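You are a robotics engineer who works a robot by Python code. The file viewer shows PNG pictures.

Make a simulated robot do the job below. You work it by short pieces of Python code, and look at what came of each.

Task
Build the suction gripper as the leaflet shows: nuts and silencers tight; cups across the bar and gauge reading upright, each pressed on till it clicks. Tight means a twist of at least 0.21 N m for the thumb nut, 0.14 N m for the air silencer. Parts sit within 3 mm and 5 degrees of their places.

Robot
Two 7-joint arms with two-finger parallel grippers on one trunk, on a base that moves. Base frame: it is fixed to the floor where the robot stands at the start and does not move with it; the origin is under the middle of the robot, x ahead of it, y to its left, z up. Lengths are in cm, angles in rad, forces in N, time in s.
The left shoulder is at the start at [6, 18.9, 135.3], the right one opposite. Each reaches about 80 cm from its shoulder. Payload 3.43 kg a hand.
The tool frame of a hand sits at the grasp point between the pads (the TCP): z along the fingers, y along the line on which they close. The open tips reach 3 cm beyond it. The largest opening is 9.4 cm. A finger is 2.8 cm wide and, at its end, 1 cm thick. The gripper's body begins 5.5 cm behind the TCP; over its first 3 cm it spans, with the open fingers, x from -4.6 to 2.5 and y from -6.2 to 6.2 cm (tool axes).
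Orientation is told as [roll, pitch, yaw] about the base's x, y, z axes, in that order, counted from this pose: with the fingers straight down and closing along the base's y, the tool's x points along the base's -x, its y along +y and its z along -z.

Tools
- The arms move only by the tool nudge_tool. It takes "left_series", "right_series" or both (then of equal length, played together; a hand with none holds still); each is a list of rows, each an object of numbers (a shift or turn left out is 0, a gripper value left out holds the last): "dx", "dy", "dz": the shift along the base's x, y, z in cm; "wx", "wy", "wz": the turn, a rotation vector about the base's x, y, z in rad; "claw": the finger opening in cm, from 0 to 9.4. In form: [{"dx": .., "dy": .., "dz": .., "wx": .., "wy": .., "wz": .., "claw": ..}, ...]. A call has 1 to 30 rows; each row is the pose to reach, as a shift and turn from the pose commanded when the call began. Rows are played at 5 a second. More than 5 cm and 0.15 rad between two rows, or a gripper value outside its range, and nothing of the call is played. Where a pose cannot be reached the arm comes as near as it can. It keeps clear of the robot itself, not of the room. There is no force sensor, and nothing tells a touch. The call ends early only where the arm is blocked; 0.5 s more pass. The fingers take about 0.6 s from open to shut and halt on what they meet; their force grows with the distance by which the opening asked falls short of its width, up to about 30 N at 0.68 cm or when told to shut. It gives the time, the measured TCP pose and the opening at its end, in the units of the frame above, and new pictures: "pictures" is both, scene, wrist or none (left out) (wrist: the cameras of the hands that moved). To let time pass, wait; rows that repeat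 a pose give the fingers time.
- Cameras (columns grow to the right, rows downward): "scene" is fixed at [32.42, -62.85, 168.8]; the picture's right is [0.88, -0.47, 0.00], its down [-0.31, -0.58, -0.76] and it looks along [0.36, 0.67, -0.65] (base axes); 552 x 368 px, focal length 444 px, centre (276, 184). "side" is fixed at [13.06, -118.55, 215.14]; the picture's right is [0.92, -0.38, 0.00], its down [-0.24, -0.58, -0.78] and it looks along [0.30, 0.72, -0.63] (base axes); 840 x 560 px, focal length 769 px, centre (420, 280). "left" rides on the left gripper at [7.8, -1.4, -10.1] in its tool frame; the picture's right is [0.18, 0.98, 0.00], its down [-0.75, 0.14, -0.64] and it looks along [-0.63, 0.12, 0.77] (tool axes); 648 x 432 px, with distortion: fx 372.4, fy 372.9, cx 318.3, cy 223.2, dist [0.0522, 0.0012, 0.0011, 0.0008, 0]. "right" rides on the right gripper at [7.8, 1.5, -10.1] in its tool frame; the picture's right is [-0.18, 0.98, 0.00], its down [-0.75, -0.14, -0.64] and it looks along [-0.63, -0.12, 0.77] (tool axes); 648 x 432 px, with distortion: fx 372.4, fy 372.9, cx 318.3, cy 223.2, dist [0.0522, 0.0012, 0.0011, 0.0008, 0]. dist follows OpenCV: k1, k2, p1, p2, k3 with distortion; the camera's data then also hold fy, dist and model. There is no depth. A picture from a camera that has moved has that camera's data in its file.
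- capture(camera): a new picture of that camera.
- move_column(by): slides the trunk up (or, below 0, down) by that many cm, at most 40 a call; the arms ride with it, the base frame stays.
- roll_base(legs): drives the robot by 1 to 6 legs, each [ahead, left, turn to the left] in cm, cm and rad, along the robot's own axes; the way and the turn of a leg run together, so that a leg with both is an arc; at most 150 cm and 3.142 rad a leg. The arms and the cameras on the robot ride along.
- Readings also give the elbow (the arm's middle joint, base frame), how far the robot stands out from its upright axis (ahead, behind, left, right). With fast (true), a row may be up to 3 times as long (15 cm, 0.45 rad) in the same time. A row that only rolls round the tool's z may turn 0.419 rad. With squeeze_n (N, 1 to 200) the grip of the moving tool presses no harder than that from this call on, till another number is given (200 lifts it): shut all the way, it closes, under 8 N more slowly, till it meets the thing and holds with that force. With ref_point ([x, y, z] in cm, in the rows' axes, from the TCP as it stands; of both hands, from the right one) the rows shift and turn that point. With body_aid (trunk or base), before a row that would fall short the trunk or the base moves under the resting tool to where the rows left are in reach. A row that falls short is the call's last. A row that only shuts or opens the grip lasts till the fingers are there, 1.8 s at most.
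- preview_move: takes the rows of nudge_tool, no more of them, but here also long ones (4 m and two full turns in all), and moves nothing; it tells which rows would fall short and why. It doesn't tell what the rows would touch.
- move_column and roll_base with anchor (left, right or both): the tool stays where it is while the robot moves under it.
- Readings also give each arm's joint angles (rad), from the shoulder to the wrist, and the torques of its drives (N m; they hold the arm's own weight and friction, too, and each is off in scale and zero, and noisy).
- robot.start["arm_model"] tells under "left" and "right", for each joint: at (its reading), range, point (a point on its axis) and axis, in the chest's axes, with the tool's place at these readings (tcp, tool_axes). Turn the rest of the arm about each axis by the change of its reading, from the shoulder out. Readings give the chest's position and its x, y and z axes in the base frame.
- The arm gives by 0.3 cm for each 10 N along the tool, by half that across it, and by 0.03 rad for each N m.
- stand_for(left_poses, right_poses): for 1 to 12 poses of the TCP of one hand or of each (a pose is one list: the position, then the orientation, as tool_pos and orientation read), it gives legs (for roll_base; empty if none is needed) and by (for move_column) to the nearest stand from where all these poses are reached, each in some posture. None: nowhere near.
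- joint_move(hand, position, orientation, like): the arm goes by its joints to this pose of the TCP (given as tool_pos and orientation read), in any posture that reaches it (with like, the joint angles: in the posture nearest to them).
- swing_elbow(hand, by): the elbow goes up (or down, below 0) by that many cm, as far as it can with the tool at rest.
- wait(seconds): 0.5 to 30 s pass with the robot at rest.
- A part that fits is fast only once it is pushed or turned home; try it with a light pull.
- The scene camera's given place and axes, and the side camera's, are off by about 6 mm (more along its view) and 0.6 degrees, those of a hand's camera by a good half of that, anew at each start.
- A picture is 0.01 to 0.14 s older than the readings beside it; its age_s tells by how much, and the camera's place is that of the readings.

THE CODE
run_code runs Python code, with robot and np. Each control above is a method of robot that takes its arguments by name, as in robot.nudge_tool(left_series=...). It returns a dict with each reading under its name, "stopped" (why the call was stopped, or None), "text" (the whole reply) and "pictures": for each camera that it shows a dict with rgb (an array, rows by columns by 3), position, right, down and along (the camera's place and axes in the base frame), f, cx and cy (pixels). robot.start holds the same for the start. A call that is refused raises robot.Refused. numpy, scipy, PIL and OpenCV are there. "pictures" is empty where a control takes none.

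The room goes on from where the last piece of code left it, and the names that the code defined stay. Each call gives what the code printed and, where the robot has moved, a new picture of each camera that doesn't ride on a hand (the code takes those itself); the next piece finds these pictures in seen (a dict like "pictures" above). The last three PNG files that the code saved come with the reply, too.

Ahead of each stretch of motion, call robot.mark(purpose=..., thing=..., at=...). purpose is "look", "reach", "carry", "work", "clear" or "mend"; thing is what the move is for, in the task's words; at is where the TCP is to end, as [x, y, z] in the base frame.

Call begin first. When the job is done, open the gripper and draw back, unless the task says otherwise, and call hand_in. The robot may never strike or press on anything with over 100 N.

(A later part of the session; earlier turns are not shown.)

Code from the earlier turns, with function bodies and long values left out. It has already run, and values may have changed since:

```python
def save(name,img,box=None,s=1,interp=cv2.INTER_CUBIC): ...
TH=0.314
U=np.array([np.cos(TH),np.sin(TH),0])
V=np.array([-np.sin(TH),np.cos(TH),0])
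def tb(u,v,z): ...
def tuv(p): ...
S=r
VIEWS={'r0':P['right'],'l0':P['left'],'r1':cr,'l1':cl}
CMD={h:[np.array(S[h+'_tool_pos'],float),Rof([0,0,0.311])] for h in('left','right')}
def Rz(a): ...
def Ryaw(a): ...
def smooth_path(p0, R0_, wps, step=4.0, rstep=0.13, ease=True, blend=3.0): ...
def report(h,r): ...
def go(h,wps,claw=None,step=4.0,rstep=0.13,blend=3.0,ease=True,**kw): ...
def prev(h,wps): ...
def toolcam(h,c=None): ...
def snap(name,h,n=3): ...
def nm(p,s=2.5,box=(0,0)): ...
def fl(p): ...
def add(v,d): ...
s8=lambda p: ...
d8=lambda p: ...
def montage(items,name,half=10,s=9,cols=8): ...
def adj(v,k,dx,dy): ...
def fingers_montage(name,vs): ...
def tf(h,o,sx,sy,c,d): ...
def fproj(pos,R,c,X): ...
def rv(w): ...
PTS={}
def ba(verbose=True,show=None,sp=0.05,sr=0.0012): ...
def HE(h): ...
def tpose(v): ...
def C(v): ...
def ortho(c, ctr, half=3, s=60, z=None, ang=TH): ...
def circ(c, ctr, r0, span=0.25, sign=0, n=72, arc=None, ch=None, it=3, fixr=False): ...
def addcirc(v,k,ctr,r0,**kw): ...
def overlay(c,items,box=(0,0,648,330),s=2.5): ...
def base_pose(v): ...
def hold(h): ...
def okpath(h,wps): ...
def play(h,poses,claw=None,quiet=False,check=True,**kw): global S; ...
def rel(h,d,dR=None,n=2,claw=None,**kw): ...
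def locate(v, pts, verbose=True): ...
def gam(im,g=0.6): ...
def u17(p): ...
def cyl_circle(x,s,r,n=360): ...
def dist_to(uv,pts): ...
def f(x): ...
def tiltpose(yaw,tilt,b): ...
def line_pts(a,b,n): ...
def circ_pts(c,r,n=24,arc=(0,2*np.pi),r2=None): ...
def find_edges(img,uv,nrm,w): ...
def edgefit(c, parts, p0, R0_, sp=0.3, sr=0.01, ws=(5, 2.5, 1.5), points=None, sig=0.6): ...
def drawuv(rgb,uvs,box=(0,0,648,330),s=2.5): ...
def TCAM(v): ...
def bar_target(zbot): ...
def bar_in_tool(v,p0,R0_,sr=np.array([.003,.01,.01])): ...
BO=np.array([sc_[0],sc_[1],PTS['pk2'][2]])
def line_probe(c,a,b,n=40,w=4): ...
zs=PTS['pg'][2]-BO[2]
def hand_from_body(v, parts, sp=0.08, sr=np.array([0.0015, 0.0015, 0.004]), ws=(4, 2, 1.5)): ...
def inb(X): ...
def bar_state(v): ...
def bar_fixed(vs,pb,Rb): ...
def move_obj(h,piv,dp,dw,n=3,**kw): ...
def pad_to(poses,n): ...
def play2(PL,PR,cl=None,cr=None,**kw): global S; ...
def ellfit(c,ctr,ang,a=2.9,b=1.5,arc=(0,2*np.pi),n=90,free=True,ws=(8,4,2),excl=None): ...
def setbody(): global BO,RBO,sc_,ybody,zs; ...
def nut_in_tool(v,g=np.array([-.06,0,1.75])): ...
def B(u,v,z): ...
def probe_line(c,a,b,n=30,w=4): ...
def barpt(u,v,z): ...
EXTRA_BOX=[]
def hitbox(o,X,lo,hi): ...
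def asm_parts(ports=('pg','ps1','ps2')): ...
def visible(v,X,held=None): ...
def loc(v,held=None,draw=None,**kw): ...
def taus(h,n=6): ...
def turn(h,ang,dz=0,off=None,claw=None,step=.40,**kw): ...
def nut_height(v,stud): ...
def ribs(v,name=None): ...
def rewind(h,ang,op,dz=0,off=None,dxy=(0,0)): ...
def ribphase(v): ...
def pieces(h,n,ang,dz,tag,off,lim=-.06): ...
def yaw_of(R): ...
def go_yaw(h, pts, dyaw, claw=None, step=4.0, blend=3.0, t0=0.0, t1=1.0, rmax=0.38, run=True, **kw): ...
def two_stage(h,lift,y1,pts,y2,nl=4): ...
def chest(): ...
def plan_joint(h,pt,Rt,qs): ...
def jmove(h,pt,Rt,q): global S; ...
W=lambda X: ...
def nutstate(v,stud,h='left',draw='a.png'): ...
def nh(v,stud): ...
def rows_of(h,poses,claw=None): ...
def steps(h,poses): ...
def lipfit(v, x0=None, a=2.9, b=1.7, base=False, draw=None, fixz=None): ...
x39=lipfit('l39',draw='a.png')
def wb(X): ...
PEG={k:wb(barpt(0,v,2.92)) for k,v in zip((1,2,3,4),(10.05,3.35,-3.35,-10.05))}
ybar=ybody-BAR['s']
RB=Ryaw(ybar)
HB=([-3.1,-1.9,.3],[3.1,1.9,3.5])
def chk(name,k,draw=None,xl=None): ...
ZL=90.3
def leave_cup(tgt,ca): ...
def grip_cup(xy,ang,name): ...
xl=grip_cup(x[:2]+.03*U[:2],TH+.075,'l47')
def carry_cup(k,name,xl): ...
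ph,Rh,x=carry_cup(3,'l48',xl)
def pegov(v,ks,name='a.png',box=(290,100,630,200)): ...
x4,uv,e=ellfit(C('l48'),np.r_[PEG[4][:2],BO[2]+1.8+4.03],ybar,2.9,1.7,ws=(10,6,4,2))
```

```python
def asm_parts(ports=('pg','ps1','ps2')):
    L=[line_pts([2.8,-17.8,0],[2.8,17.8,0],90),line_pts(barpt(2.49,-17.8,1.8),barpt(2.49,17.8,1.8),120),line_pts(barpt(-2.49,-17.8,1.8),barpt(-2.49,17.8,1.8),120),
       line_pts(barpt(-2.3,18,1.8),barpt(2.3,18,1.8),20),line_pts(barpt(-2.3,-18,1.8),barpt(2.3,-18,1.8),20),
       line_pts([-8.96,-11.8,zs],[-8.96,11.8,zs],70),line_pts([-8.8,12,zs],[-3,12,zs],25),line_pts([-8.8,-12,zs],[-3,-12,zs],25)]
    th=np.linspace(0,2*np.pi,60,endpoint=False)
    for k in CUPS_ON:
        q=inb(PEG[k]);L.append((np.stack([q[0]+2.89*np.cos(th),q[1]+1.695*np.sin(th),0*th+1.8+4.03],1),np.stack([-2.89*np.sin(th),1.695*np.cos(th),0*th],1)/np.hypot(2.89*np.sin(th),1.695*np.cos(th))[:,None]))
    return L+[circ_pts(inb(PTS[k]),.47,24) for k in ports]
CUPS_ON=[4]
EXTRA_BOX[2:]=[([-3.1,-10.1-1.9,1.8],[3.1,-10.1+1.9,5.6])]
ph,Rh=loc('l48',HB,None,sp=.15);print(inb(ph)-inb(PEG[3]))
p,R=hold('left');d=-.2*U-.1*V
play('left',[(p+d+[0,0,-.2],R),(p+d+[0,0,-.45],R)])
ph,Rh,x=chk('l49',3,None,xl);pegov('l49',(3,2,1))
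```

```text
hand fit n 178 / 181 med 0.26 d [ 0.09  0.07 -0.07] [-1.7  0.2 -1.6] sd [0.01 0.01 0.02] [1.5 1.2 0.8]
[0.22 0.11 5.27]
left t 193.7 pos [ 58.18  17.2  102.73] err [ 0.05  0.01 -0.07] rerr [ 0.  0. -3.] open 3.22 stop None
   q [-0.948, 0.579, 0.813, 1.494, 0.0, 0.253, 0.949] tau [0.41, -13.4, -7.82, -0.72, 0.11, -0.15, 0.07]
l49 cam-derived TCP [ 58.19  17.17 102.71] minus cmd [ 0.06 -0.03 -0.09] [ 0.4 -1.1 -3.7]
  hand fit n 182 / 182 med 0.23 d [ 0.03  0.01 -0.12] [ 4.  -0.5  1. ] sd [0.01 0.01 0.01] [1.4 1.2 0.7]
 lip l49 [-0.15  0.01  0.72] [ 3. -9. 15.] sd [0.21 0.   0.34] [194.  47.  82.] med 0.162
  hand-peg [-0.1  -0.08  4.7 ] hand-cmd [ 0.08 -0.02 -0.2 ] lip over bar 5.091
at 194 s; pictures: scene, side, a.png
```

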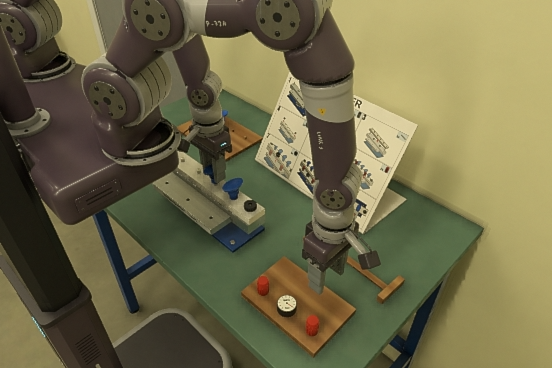

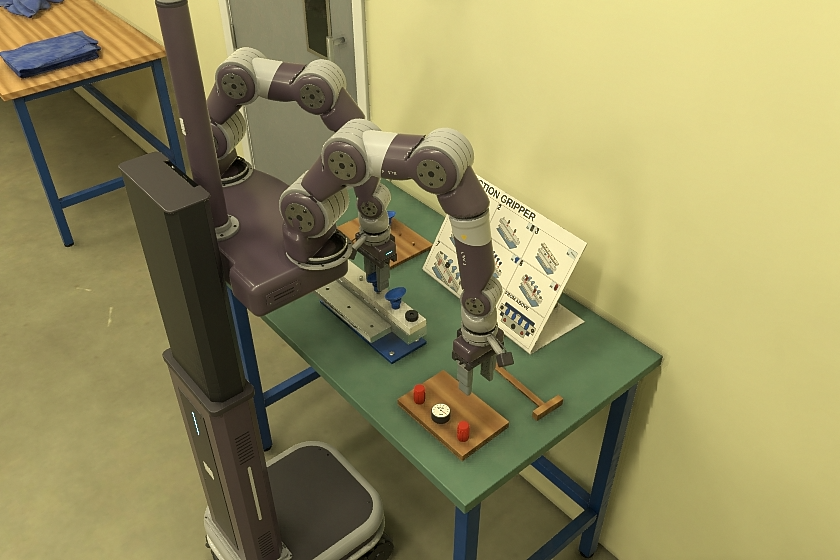

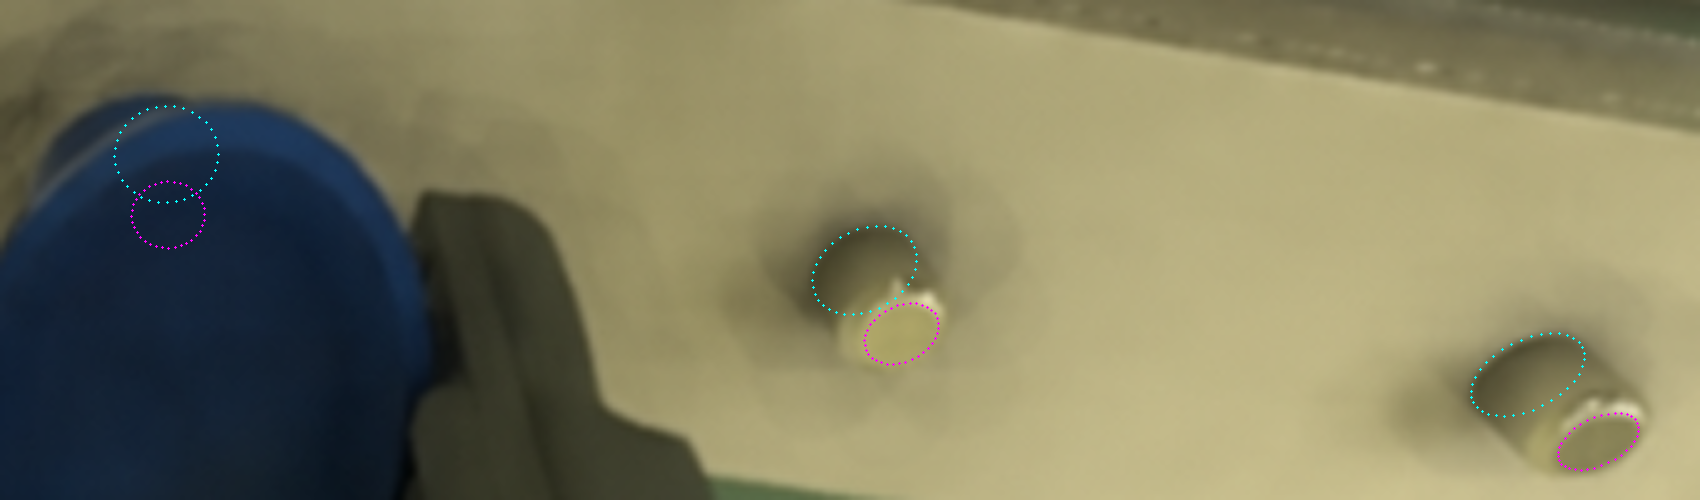

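```python
p,R=hold('left');d=.08*U+.09*V
play('left',[(p+d+[0,0,-.1],R),(p+d+[0,0,-.35],R),(p+d+[0,0,-.6],R)])
ph,Rh,x=chk('l50',3,'a.png',xl)
```

```text
left t 194.6 pos [ 58.27  17.32 102.1 ] err [ 0.09  0.02 -0.1 ] rerr [-0.  1. -3.] open 3.22 stop None
   q [-0.944, 0.597, 0.817, 1.484, 0.0, 0.243, 0.946] tau [0.33, -13.42, -7.63, -0.39, 0.05, -0.11, 0.08]
l50 cam-derived TCP [ 58.26  17.43 102.  ] minus cmd [ 0.09  0.13 -0.2 ] [ 0.5  0.8 -4.2]
  hand fit n 158 / 158 med 0.2 d [-0.07 -0.01 -0.06] [ 0.7  0.3 -0.1] sd [0.01 0.01 0.01] [1.1 1.2 0.7]
 lip l50 [-0.15  0.01  0.72] [  4. -16.  15.] sd [0.21 0.   0.34] [194.  48.  80.] med 0.164
  hand-peg [-0.07  0.08  4.08] hand-cmd [ 0.03  0.05 -0.21] lip over bar 4.475
at 195 s; pictures: scene, side, a.png
```

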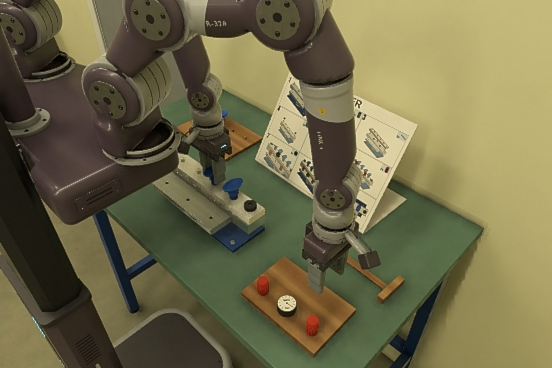

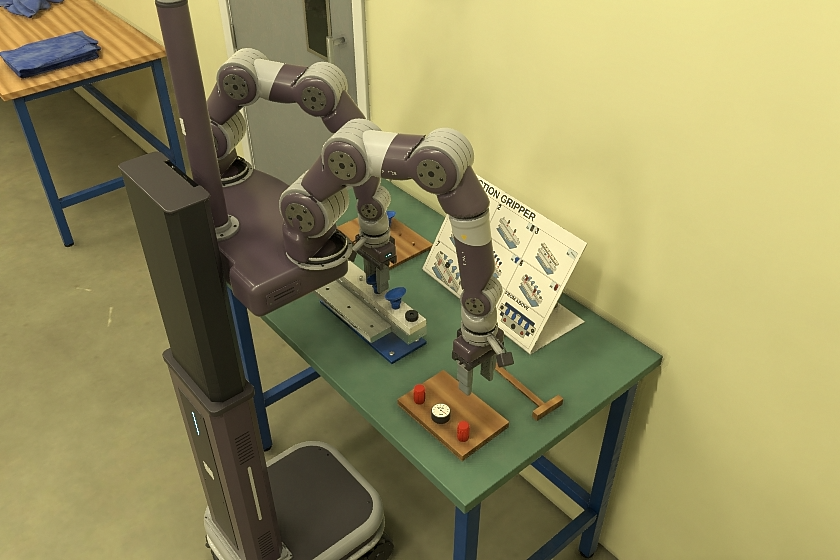

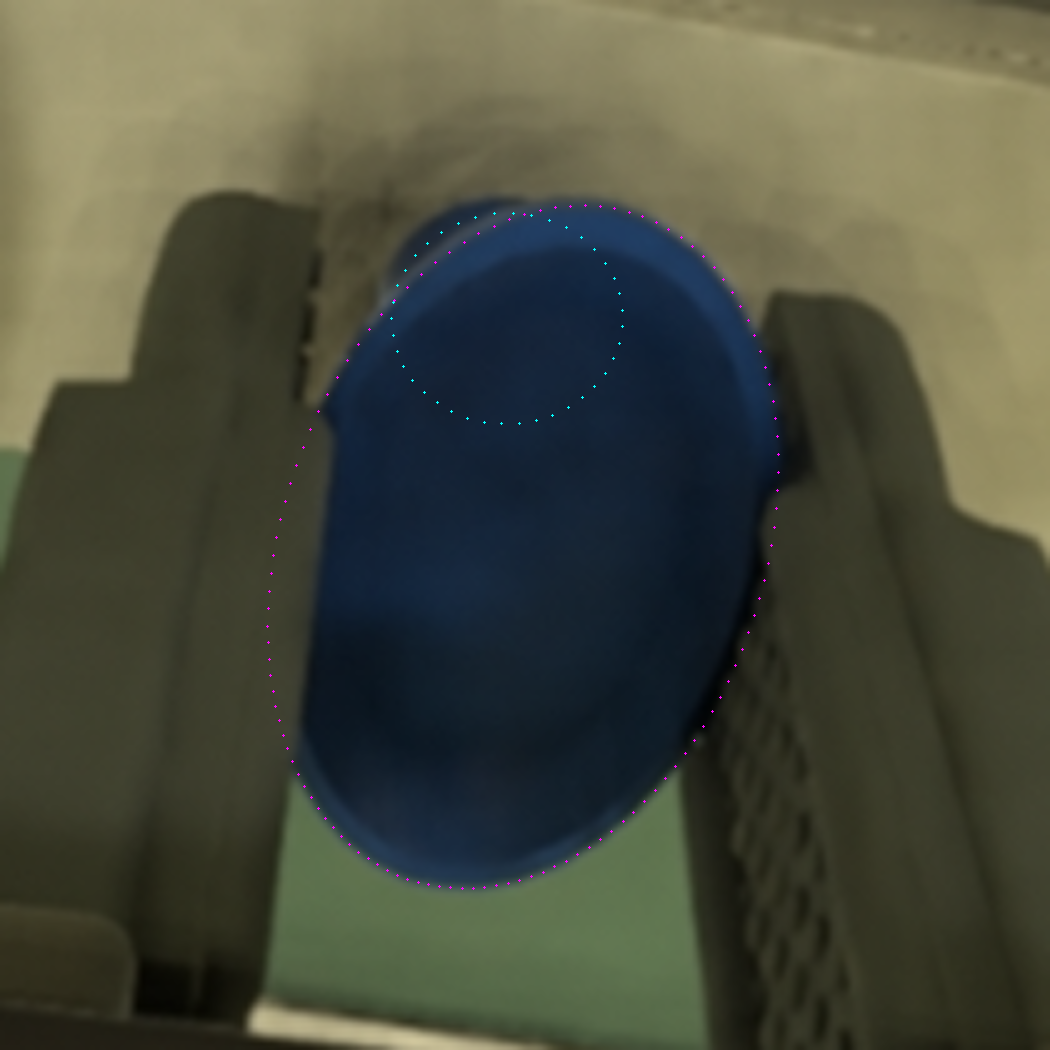

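```python
def press_pull(k,ph,xl,n1,n2,dxy=np.zeros(3),dyaw=0,seat=3.47):
    robot.mark(purpose='work',thing='cup',at=[float(x) for x in np.r_[PEG[k][:2],101.45]])
    p,R=hold('left');gap=(ph-PEG[k])[2]-seat;R=Rz(dyaw)@R
    play('left',[(p+dxy+[0,0,-gap*.7],R),(p+dxy+[0,0,-gap-.25],R),(p+dxy+[0,0,-gap-.6],R)])
    ph1,_,_=chk(n1,k,None,xl)
    over=ph1[2]-CMD['left'][0][2]+.18
    print('pressed by',round(over,2))
    rel('left',[0,0,over+.28],n=2)
    ph2,_,_=chk(n2,k,'a.png',xl);print('rise under pull',round(ph2[2]-ph1[2],3))
press_pull(3,ph,xl,'l51','l52',.05*U-.02*V,.01,3.52)
```

```text
left t 195.5 pos [ 58.22  17.21 101.57] err [-0.01 -0.09  0.53] rerr [ 7.  1. -4.] open 3.22 stop None
   q [-0.946, 0.623, 0.813, 1.463, -0.016, 0.246, 0.97] tau [0.02, -8.22, -5.38, -0.37, 0.01, -0.48, 0.13]
l51 cam-derived TCP [ 58.36  17.25 101.58] minus cmd [ 0.12 -0.05  0.54] [ 5.7  1.5 -3.6]
  hand fit n 152 / 153 med 0.21 d [-0.04  0.06 -0.08] [-2.   2.1 -0.9] sd [0.01 0.01 0.01] [1.4 1.6 0.8]
 lip l51 [-0.14  0.01  0.71] [  3. -15.  11.] sd [0.21 0.   0.34] [195.  47.  80.] med 0.2
  hand-peg [-0.04 -0.01  3.59] hand-cmd [ 0.01 -0.01  0.46] lip over bar 3.999
pressed by 0.64
left t 196.3 pos [ 58.21  17.33 102.04] err [-0.02  0.03  0.08] rerr [-3. -2. -4.] open 3.22 stop None
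   q [-0.944, 0.6, 0.819, 1.482, 0.002, 0.239, 0.953] tau [0.02, -11.82, -7.6, -0.76, -0.05, 0.29, 0.13]
l52 cam-derived TCP [ 58.14  17.34 101.98] minus cmd [-0.09  0.03  0.03] [-1.5 -1.6 -5.1]
  hand fit n 160 / 160 med 0.26 d [ 0.01  0.02 -0.07] [-2.   1.9 -0.8] sd [0.01 0.01 0.01] [1.4 1.6 0.8]
 lip l52 [-0.14  0.01  0.69] [  5. -11.  11.] sd [0.21 0.   0.34] [195.  47.  81.] med 0.154
  hand-peg [-0.08  0.07  4.04] hand-cmd [-0.03  0.06 -0.01] lip over bar 4.465
rise under pull 0.448
at 196 s; pictures: scene, side, a.png
```

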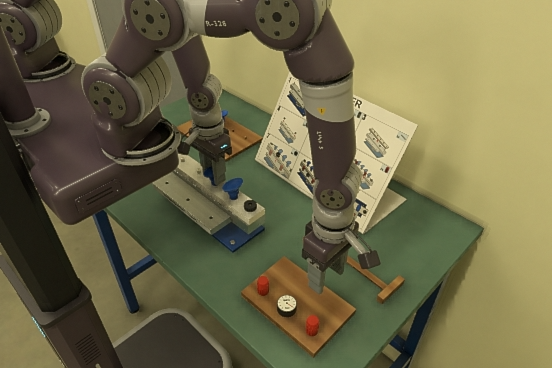

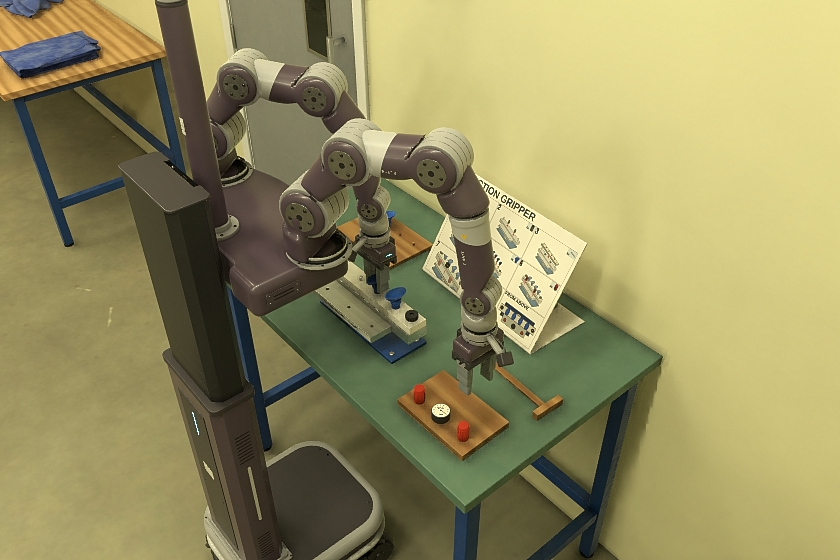

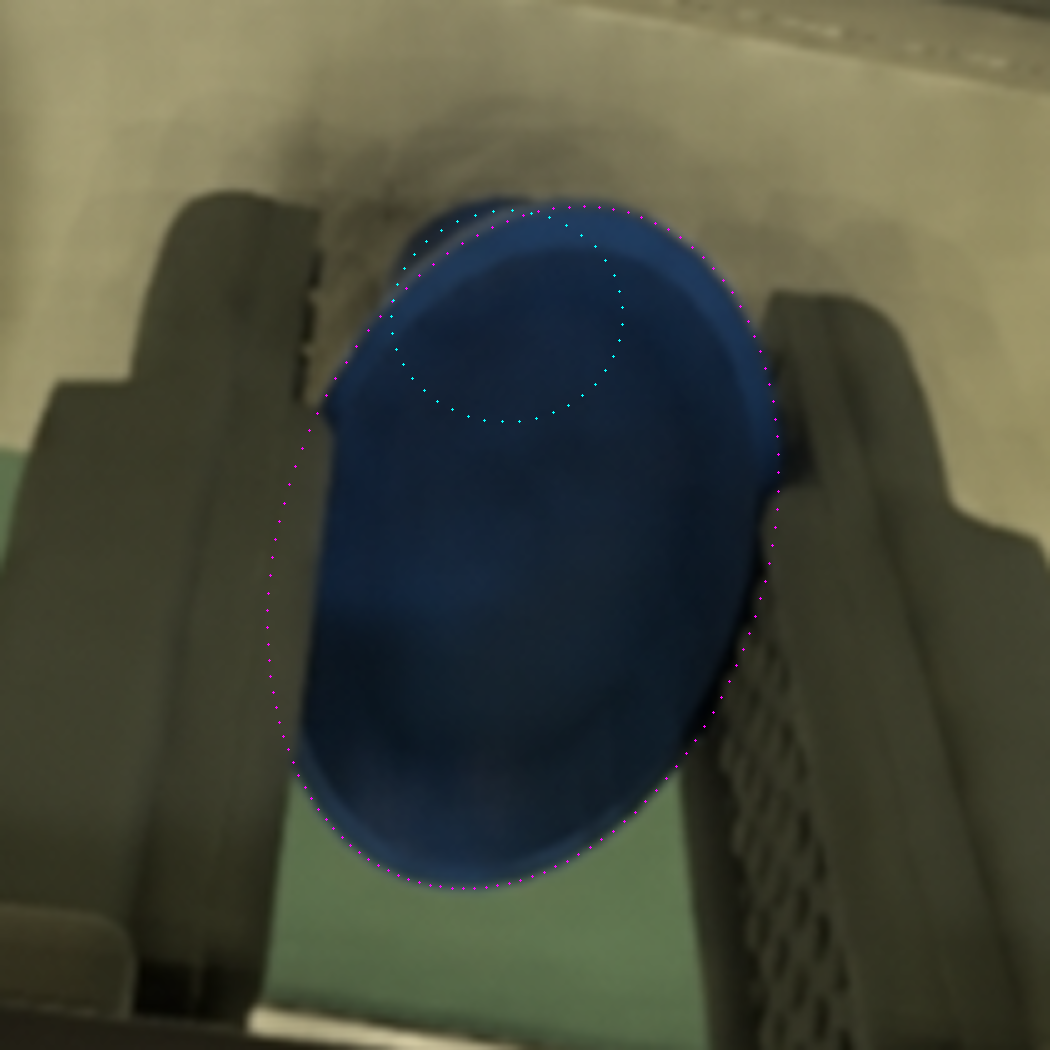

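```python
robot.mark(purpose='work',thing='cup',at=[float(x) for x in np.r_[PEG[3][:2],101.45]])
p,R=hold('left');d=.03*U-.02*V
play('left',[(p+[0,0,.5],R),(p+d+[0,0,1.05],R),(p+d+[0,0,1.05],R),(p+d+[0,0,.6],R),(p+d+[0,0,.15],R),(p+d+[0,0,-.3],R),(p+d+[0,0,-.7],R),(p+d+[0,0,-1.0],R)])
ph1,Rh,x=chk('l53',3,'a.png',xl)
```

```text
left t 198.1 pos [ 58.26  17.17 101.7 ] err [-0.01 -0.12  0.74] rerr [ 4. -1. -5.] open 3.22 stop None
   q [-0.946, 0.625, 0.813, 1.463, -0.01, 0.244, 0.965] tau [-0.27, -6.77, -4.74, -0.37, 0.14, -0.73, 0.08]
l53 cam-derived TCP [ 58.24  17.26 101.55] minus cmd [-0.03 -0.03  0.59] [ 4.2  1.  -2.2]
  hand fit n 152 / 154 med 0.2 d [-0.    0.05 -0.13] [-2.2  2.2 -1.8] sd [0.01 0.01 0.01] [1.4 1.6 0.8]
 lip l53 [-0.12  0.01  0.67] [ 3. -9.  8.] sd [0.2  0.01 0.33] [195.  45.  82.] med 0.156
  hand-peg [-0.05 -0.02  3.59] hand-cmd [-0.03 -0.01  0.54] lip over bar 4.04
at 198 s; pictures: scene, side, a.png
```

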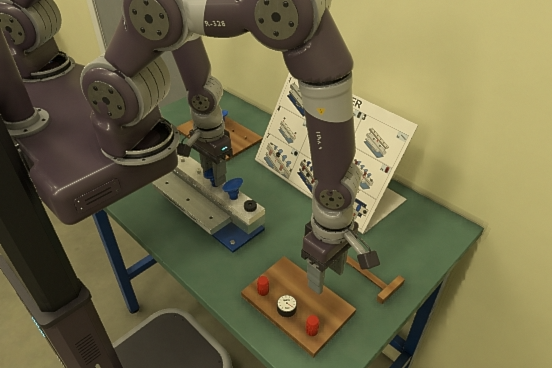

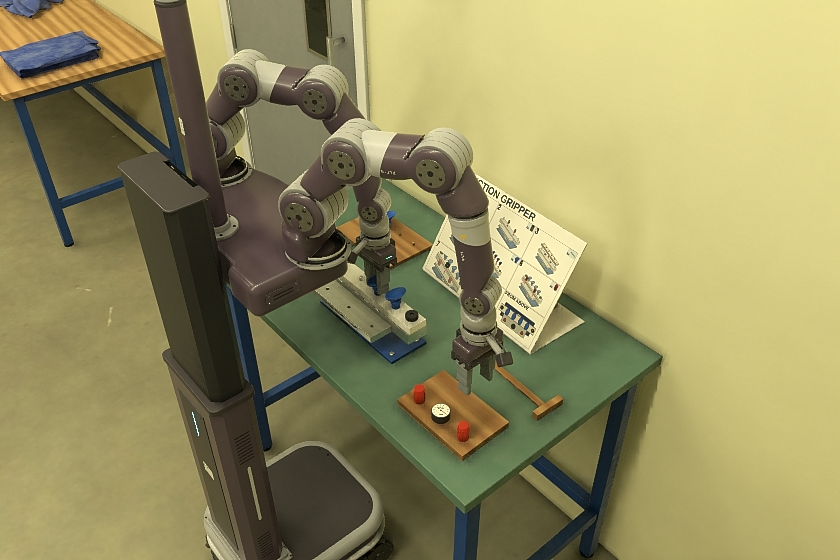

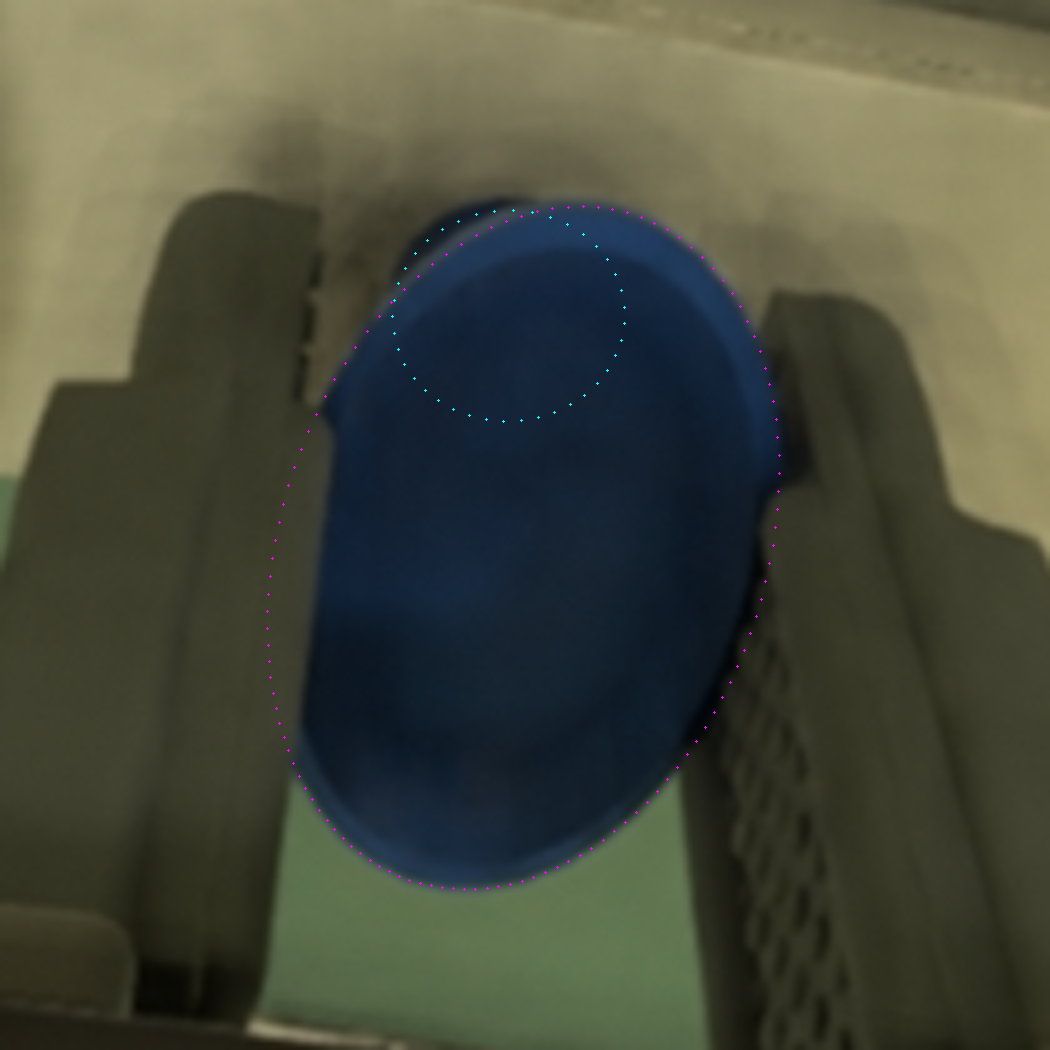

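```python
p,R=hold('left')
play('left',[(p+[0,0,z],R) for z in(.4,.65,.78,.86)])
ph2,Rh,x=chk('l54',3,None,xl);print('rise',ph2[2]-ph1[2])
```

```text
left t 199.1 pos [ 58.27  17.17 101.7 ] err [ 0.   -0.12 -0.12] rerr [ 4.  1. -5.] open 3.22 stop None
   q [-0.946, 0.618, 0.815, 1.468, -0.007, 0.241, 0.962] tau [0.32, -16.34, -9.65, -1.12, 0.1, -0.11, 0.09]
l54 cam-derived TCP [ 58.25  17.27 101.55] minus cmd [-0.02 -0.03 -0.27] [ 3.5  2.5 -2.2]
  hand fit n 153 / 154 med 0.22 d [-0.    0.05 -0.13] [-2.6  1.8 -1.8] sd [0.01 0.01 0.01] [1.4 1.5 0.8]
 lip l54 [-0.12  0.01  0.66] [ 2. -9.  6.] sd [0.2  0.01 0.33] [195.  45.  81.] med 0.172
  hand-peg [-0.04 -0.03  3.58] hand-cmd [-0.02 -0.02 -0.33] lip over bar 4.042
rise -0.0035754395378262416
at 199 s; pictures: scene, side
```

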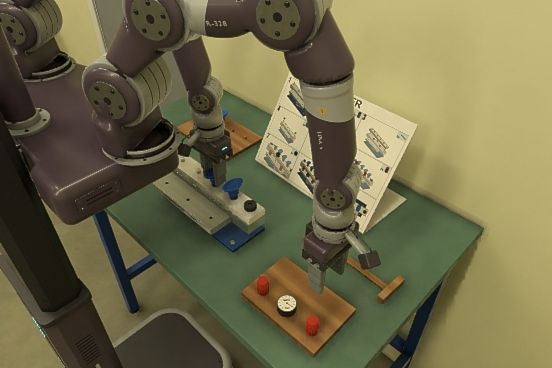

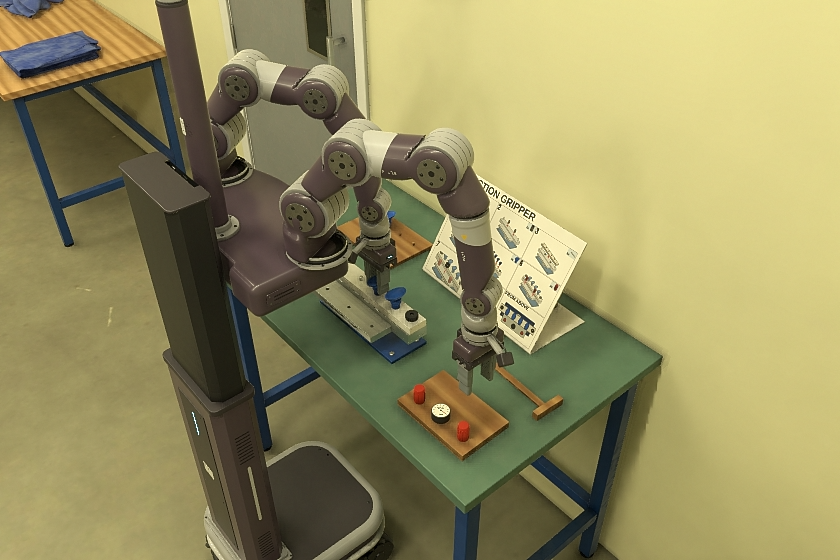

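```python
def leave_cup(tgt,ca,back=.14):
    p,R=hold('left');p=p-[0,0,back]
    robot.mark(purpose='clear',thing='cup',at=[float(a) for a in p+U*1.2+[0,0,1.2]])
    play('left',[(p,R),(p,R),(p+U*.3+[0,0,.4],R),(p+U*1.2+[0,0,1.2],R)],4.4)
    p,R=hold('left');RT=Ryaw(ca)
    poses=smooth_path(p,R,[(p+U*6.5+[0,0,2.2],R),(tgt-U*2+[0,0,2.5],RT),(tgt,RT)],step=4.5,blend=3)
    robot.mark(purpose='reach',thing='cup',at=[float(a) for a in np.r_[tgt[:2],90.8]])
    play('left',poses,4.3)
cup=tb(47.14,29.76,ZL);ca=TH-.10
leave_cup(np.r_[cup[:2],95.3],ca)
CUPS_ON.append(3);EXTRA_BOX.append(([-3.1,-3.4-1.9,1.8],[3.1,-3.4+1.9,5.6]))
c=snap('l55','left')
x,uv,e=ellfit(C('l55'),cup,ca,2.9,1.7,ws=(10,6,4,2))
print(np.round(tuv(np.r_[x[:2],ZL]),3),x[2]-TH,x[3:],e)
save('a.png',drawuv(c['rgb'],[uv]))
```

```text
left t 200.4 pos [ 59.37  17.59 102.8 ] err [-0.04 -0.07 -0.08] rerr [ 3.  4. -4.] open 4.43 stop None
   q [-0.916, 0.599, 0.792, 1.471, -0.002, 0.283, 0.93] tau [-0.48, -13.46, -8.3, -0.99, -0.05, -0.02, 0.19]
left t 203.5 pos [75.23 57.13 95.3 ] err [-0.01 -0.03  0.  ] rerr [-2.  5.  3.] open 4.33 stop None
   q [0.086, 1.248, 0.436, 0.833, 0.002, 0.63, -0.18] tau [0.08, -17.61, -9.11, -2.26, -0.07, -0.13, 0.15]
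l55 cam-derived TCP [75.21 57.   95.29] minus cmd [-0.03 -0.16 -0.01] [-1.5  4.3  3.1]
[47.17 29.77 90.3 ] -0.10929606676837667 [2.89 1.71] 0.06028660442255528
at 203 s; pictures: scene, side, a.png
```

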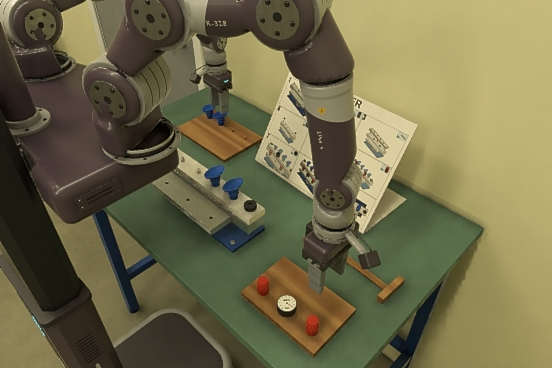

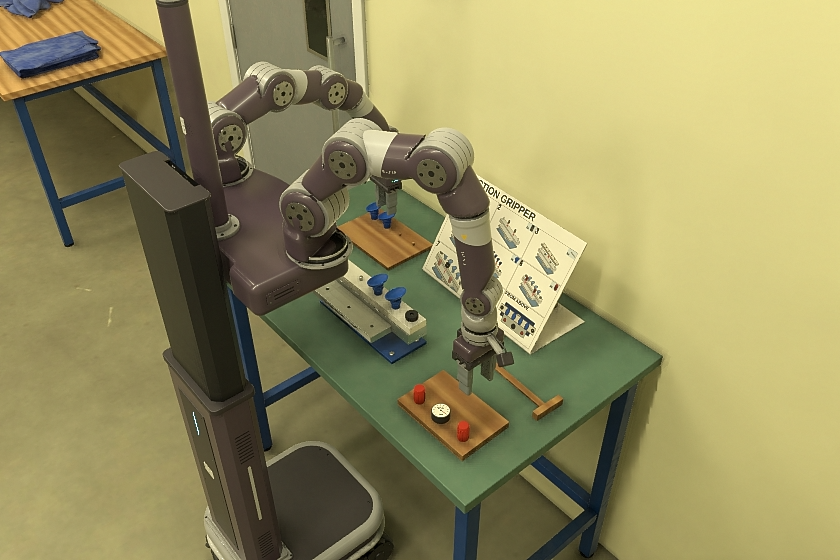

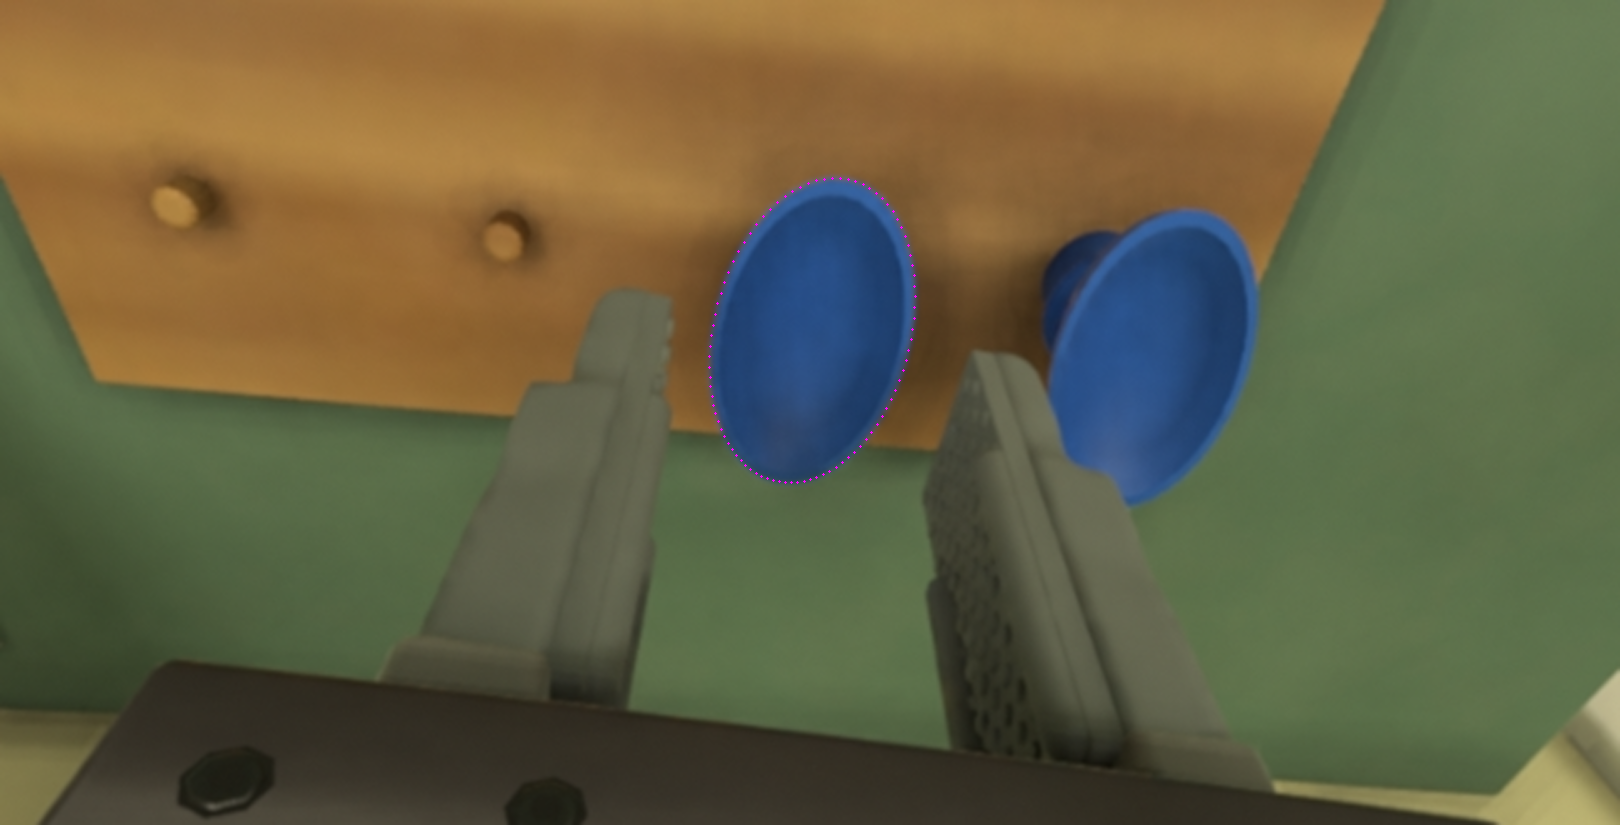

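```python
xl=grip_cup(x[:2]-.02*U[:2],x[2],'l56')
print(S['left_opening'])
if 3.15<S['left_opening']<3.35 and abs(xl[0])<.25 and abs(xl[2]-.58)<.25:
    ph,Rh,x=carry_cup(2,'l57',xl);pegov('l57',(2,1),'c.png')
```

```text
left t 204.9 pos [75.22 57.1  90.8 ] err [-0.03 -0.08  0.  ] rerr [-1.  4.  3.] open 4.33 stop None
   q [0.086, 1.426, 0.375, 0.709, 0.0, 0.634, -0.187] tau [0.28, -16.99, -9.59, -3.04, 0.03, 0.0, 0.12]
left t 206.2 pos [75.21 57.15 90.78] err [-0.04 -0.03 -0.02] rerr [-1.  3.  1.] open 3.26 stop None
   q [0.087, 1.428, 0.375, 0.709, 0.002, 0.634, -0.19] tau [0.4, -17.78, -8.86, -2.26, -0.03, -0.01, 0.15]
l56 cam-derived TCP [75.12 57.23 90.61] minus cmd [-0.13  0.05 -0.19] [-1.1  4.   2.9]
 lip l56 [-0.04 -0.01  0.5 ] [ 2. -2. -3.] sd [0.19 0.01 0.31] [196.  40.  82.] med 0.164
3.26
left t 209.1 pos [ 56.31  23.69 103.27] err [ 0.1  -0.03  0.02] rerr [ 4.  2. -1.] open 3.26 stop None
   q [-0.812, 0.457, 0.897, 1.662, -0.016, 0.126, 0.829] tau [0.11, -11.35, -7.62, 0.09, 0.03, -0.16, 0.07]
l57 cam-derived TCP [ 56.33  23.69 103.12] minus cmd [ 0.11 -0.03 -0.13] [ 4.2  0.5 -1.4]
 lip l57 [-0.11  0.01  0.59] [ 4. -8.  3.] sd [0.2  0.01 0.33] [195.  44.  82.] med 0.193
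  hand fit n 159 / 159 med 0.2 d [ 0.04  0.03 -0.12] [ 4.8 -0.8 -1.6] sd [0.01 0.01 0.01] [1.6 1.4 0.8]
hand-peg [0.13 0.02 5.19] yaw -0.002420507943257766
at 209 s; pictures: scene, side, a.png, b.png, c.png
```

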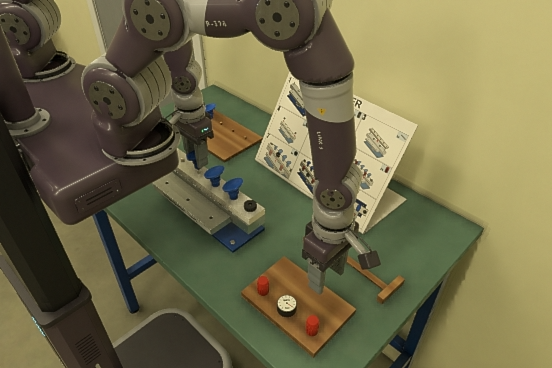

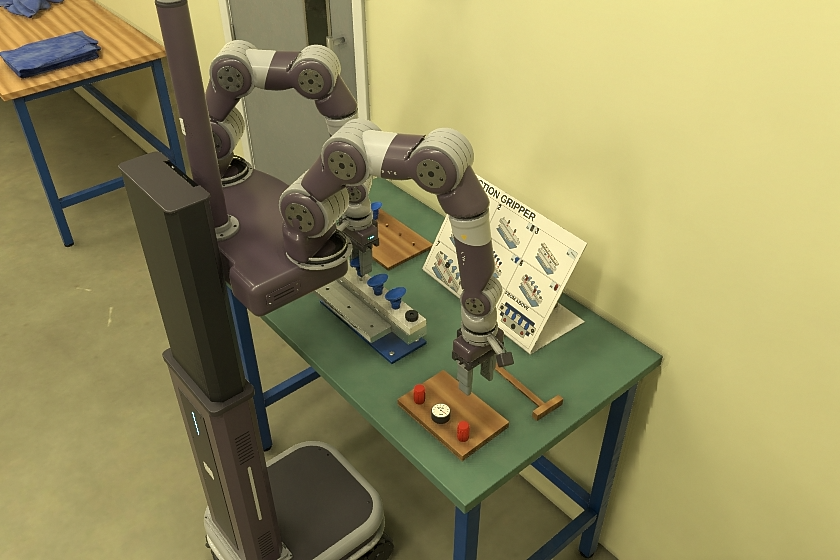

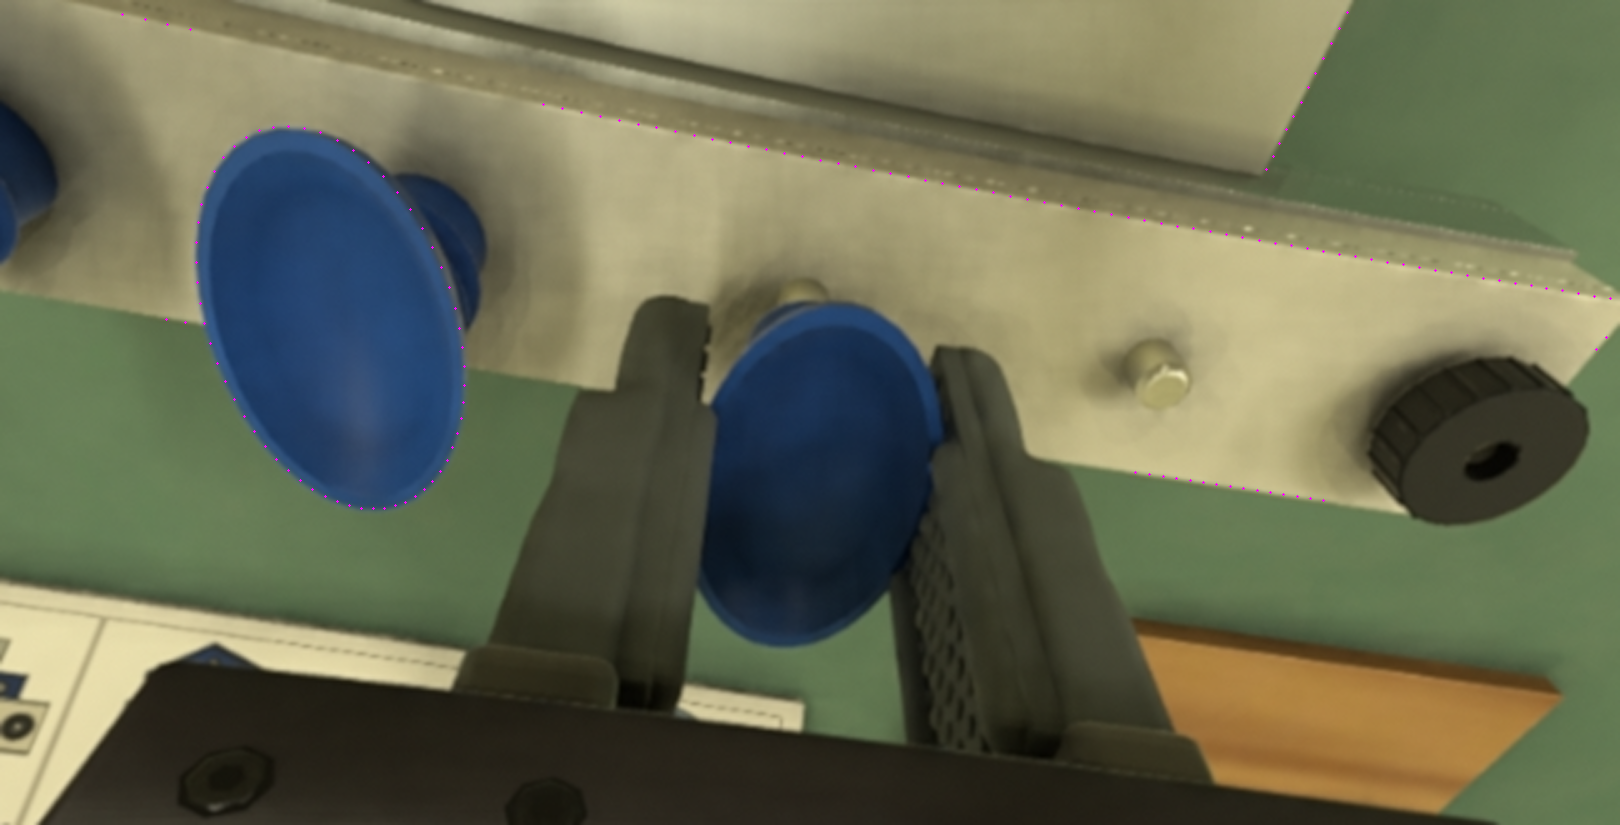

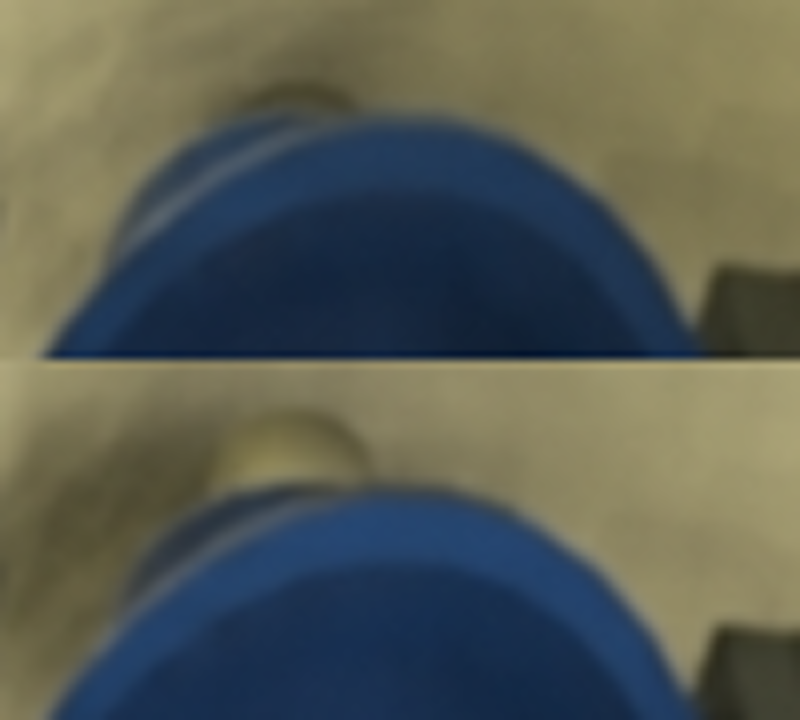

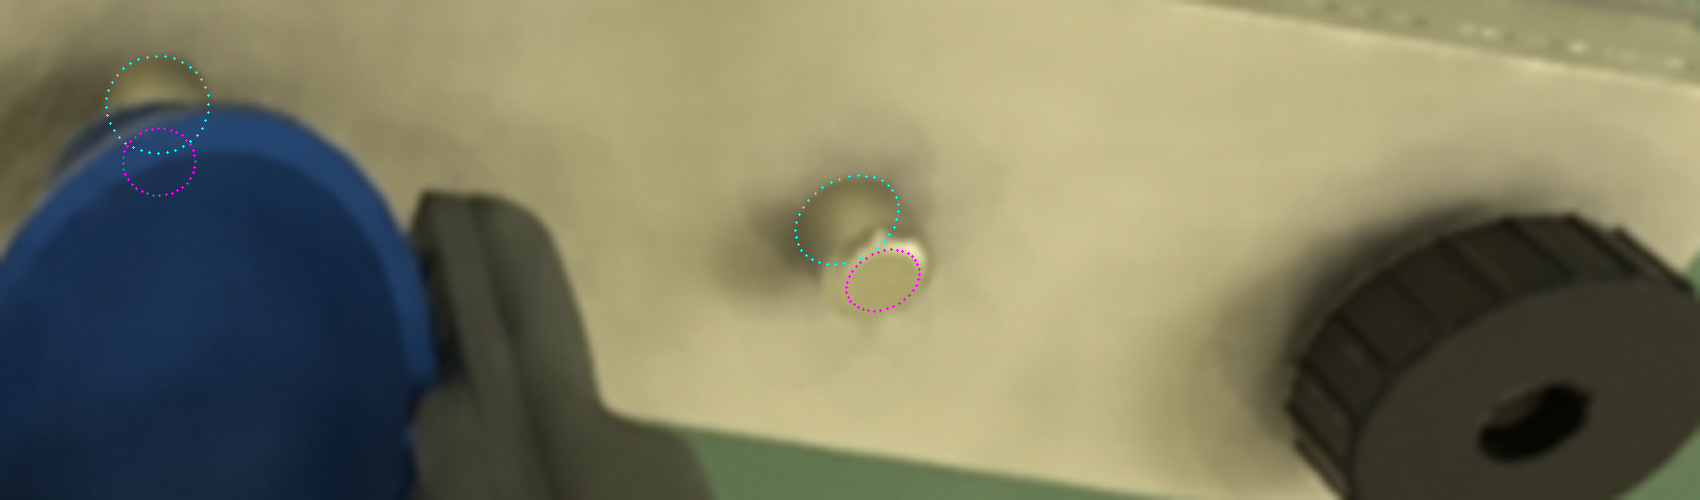

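```python
p,R=hold('left');d=-.14*U
play('left',[(p+d+[0,0,-.25],R),(p+d+[0,0,-.55],R),(p+d+[0,0,-.85],R),(p+d+[0,0,-1.1],R)])
ph,Rh,x=chk('l58',2,'a.png',xl)
```

```text
left t 210.2 pos [ 56.15  23.55 102.09] err [ 0.07 -0.13 -0.06] rerr [ 2. -0. -3.] open 3.26 stop None
   q [-0.817, 0.487, 0.909, 1.642, -0.021, 0.101, 0.84] tau [0.41, -10.57, -6.74, 0.85, 0.06, 0.11, 0.1]
l58 cam-derived TCP [ 56.18  23.69 102.19] minus cmd [0.1  0.01 0.04] [ 1.6 -2.5 -4.6]
  hand fit n 143 / 143 med 0.27 d [-0.04  0.02  0.01] [-0.7  2.4 -0.9] sd [0.01 0.01 0.01] [1.3 1.8 0.7]
 lip l58 [-0.08 -0.    0.57] [ 24. -17. -16.] sd [0.24 0.01 0.39] [196.  47.  82.] med 0.274
  hand-peg [-0.09 -0.01  4.24] hand-cmd [ 0.03 -0.05 -0.  ] lip over bar 4.792
at 210 s; pictures: scene, side, a.png
```

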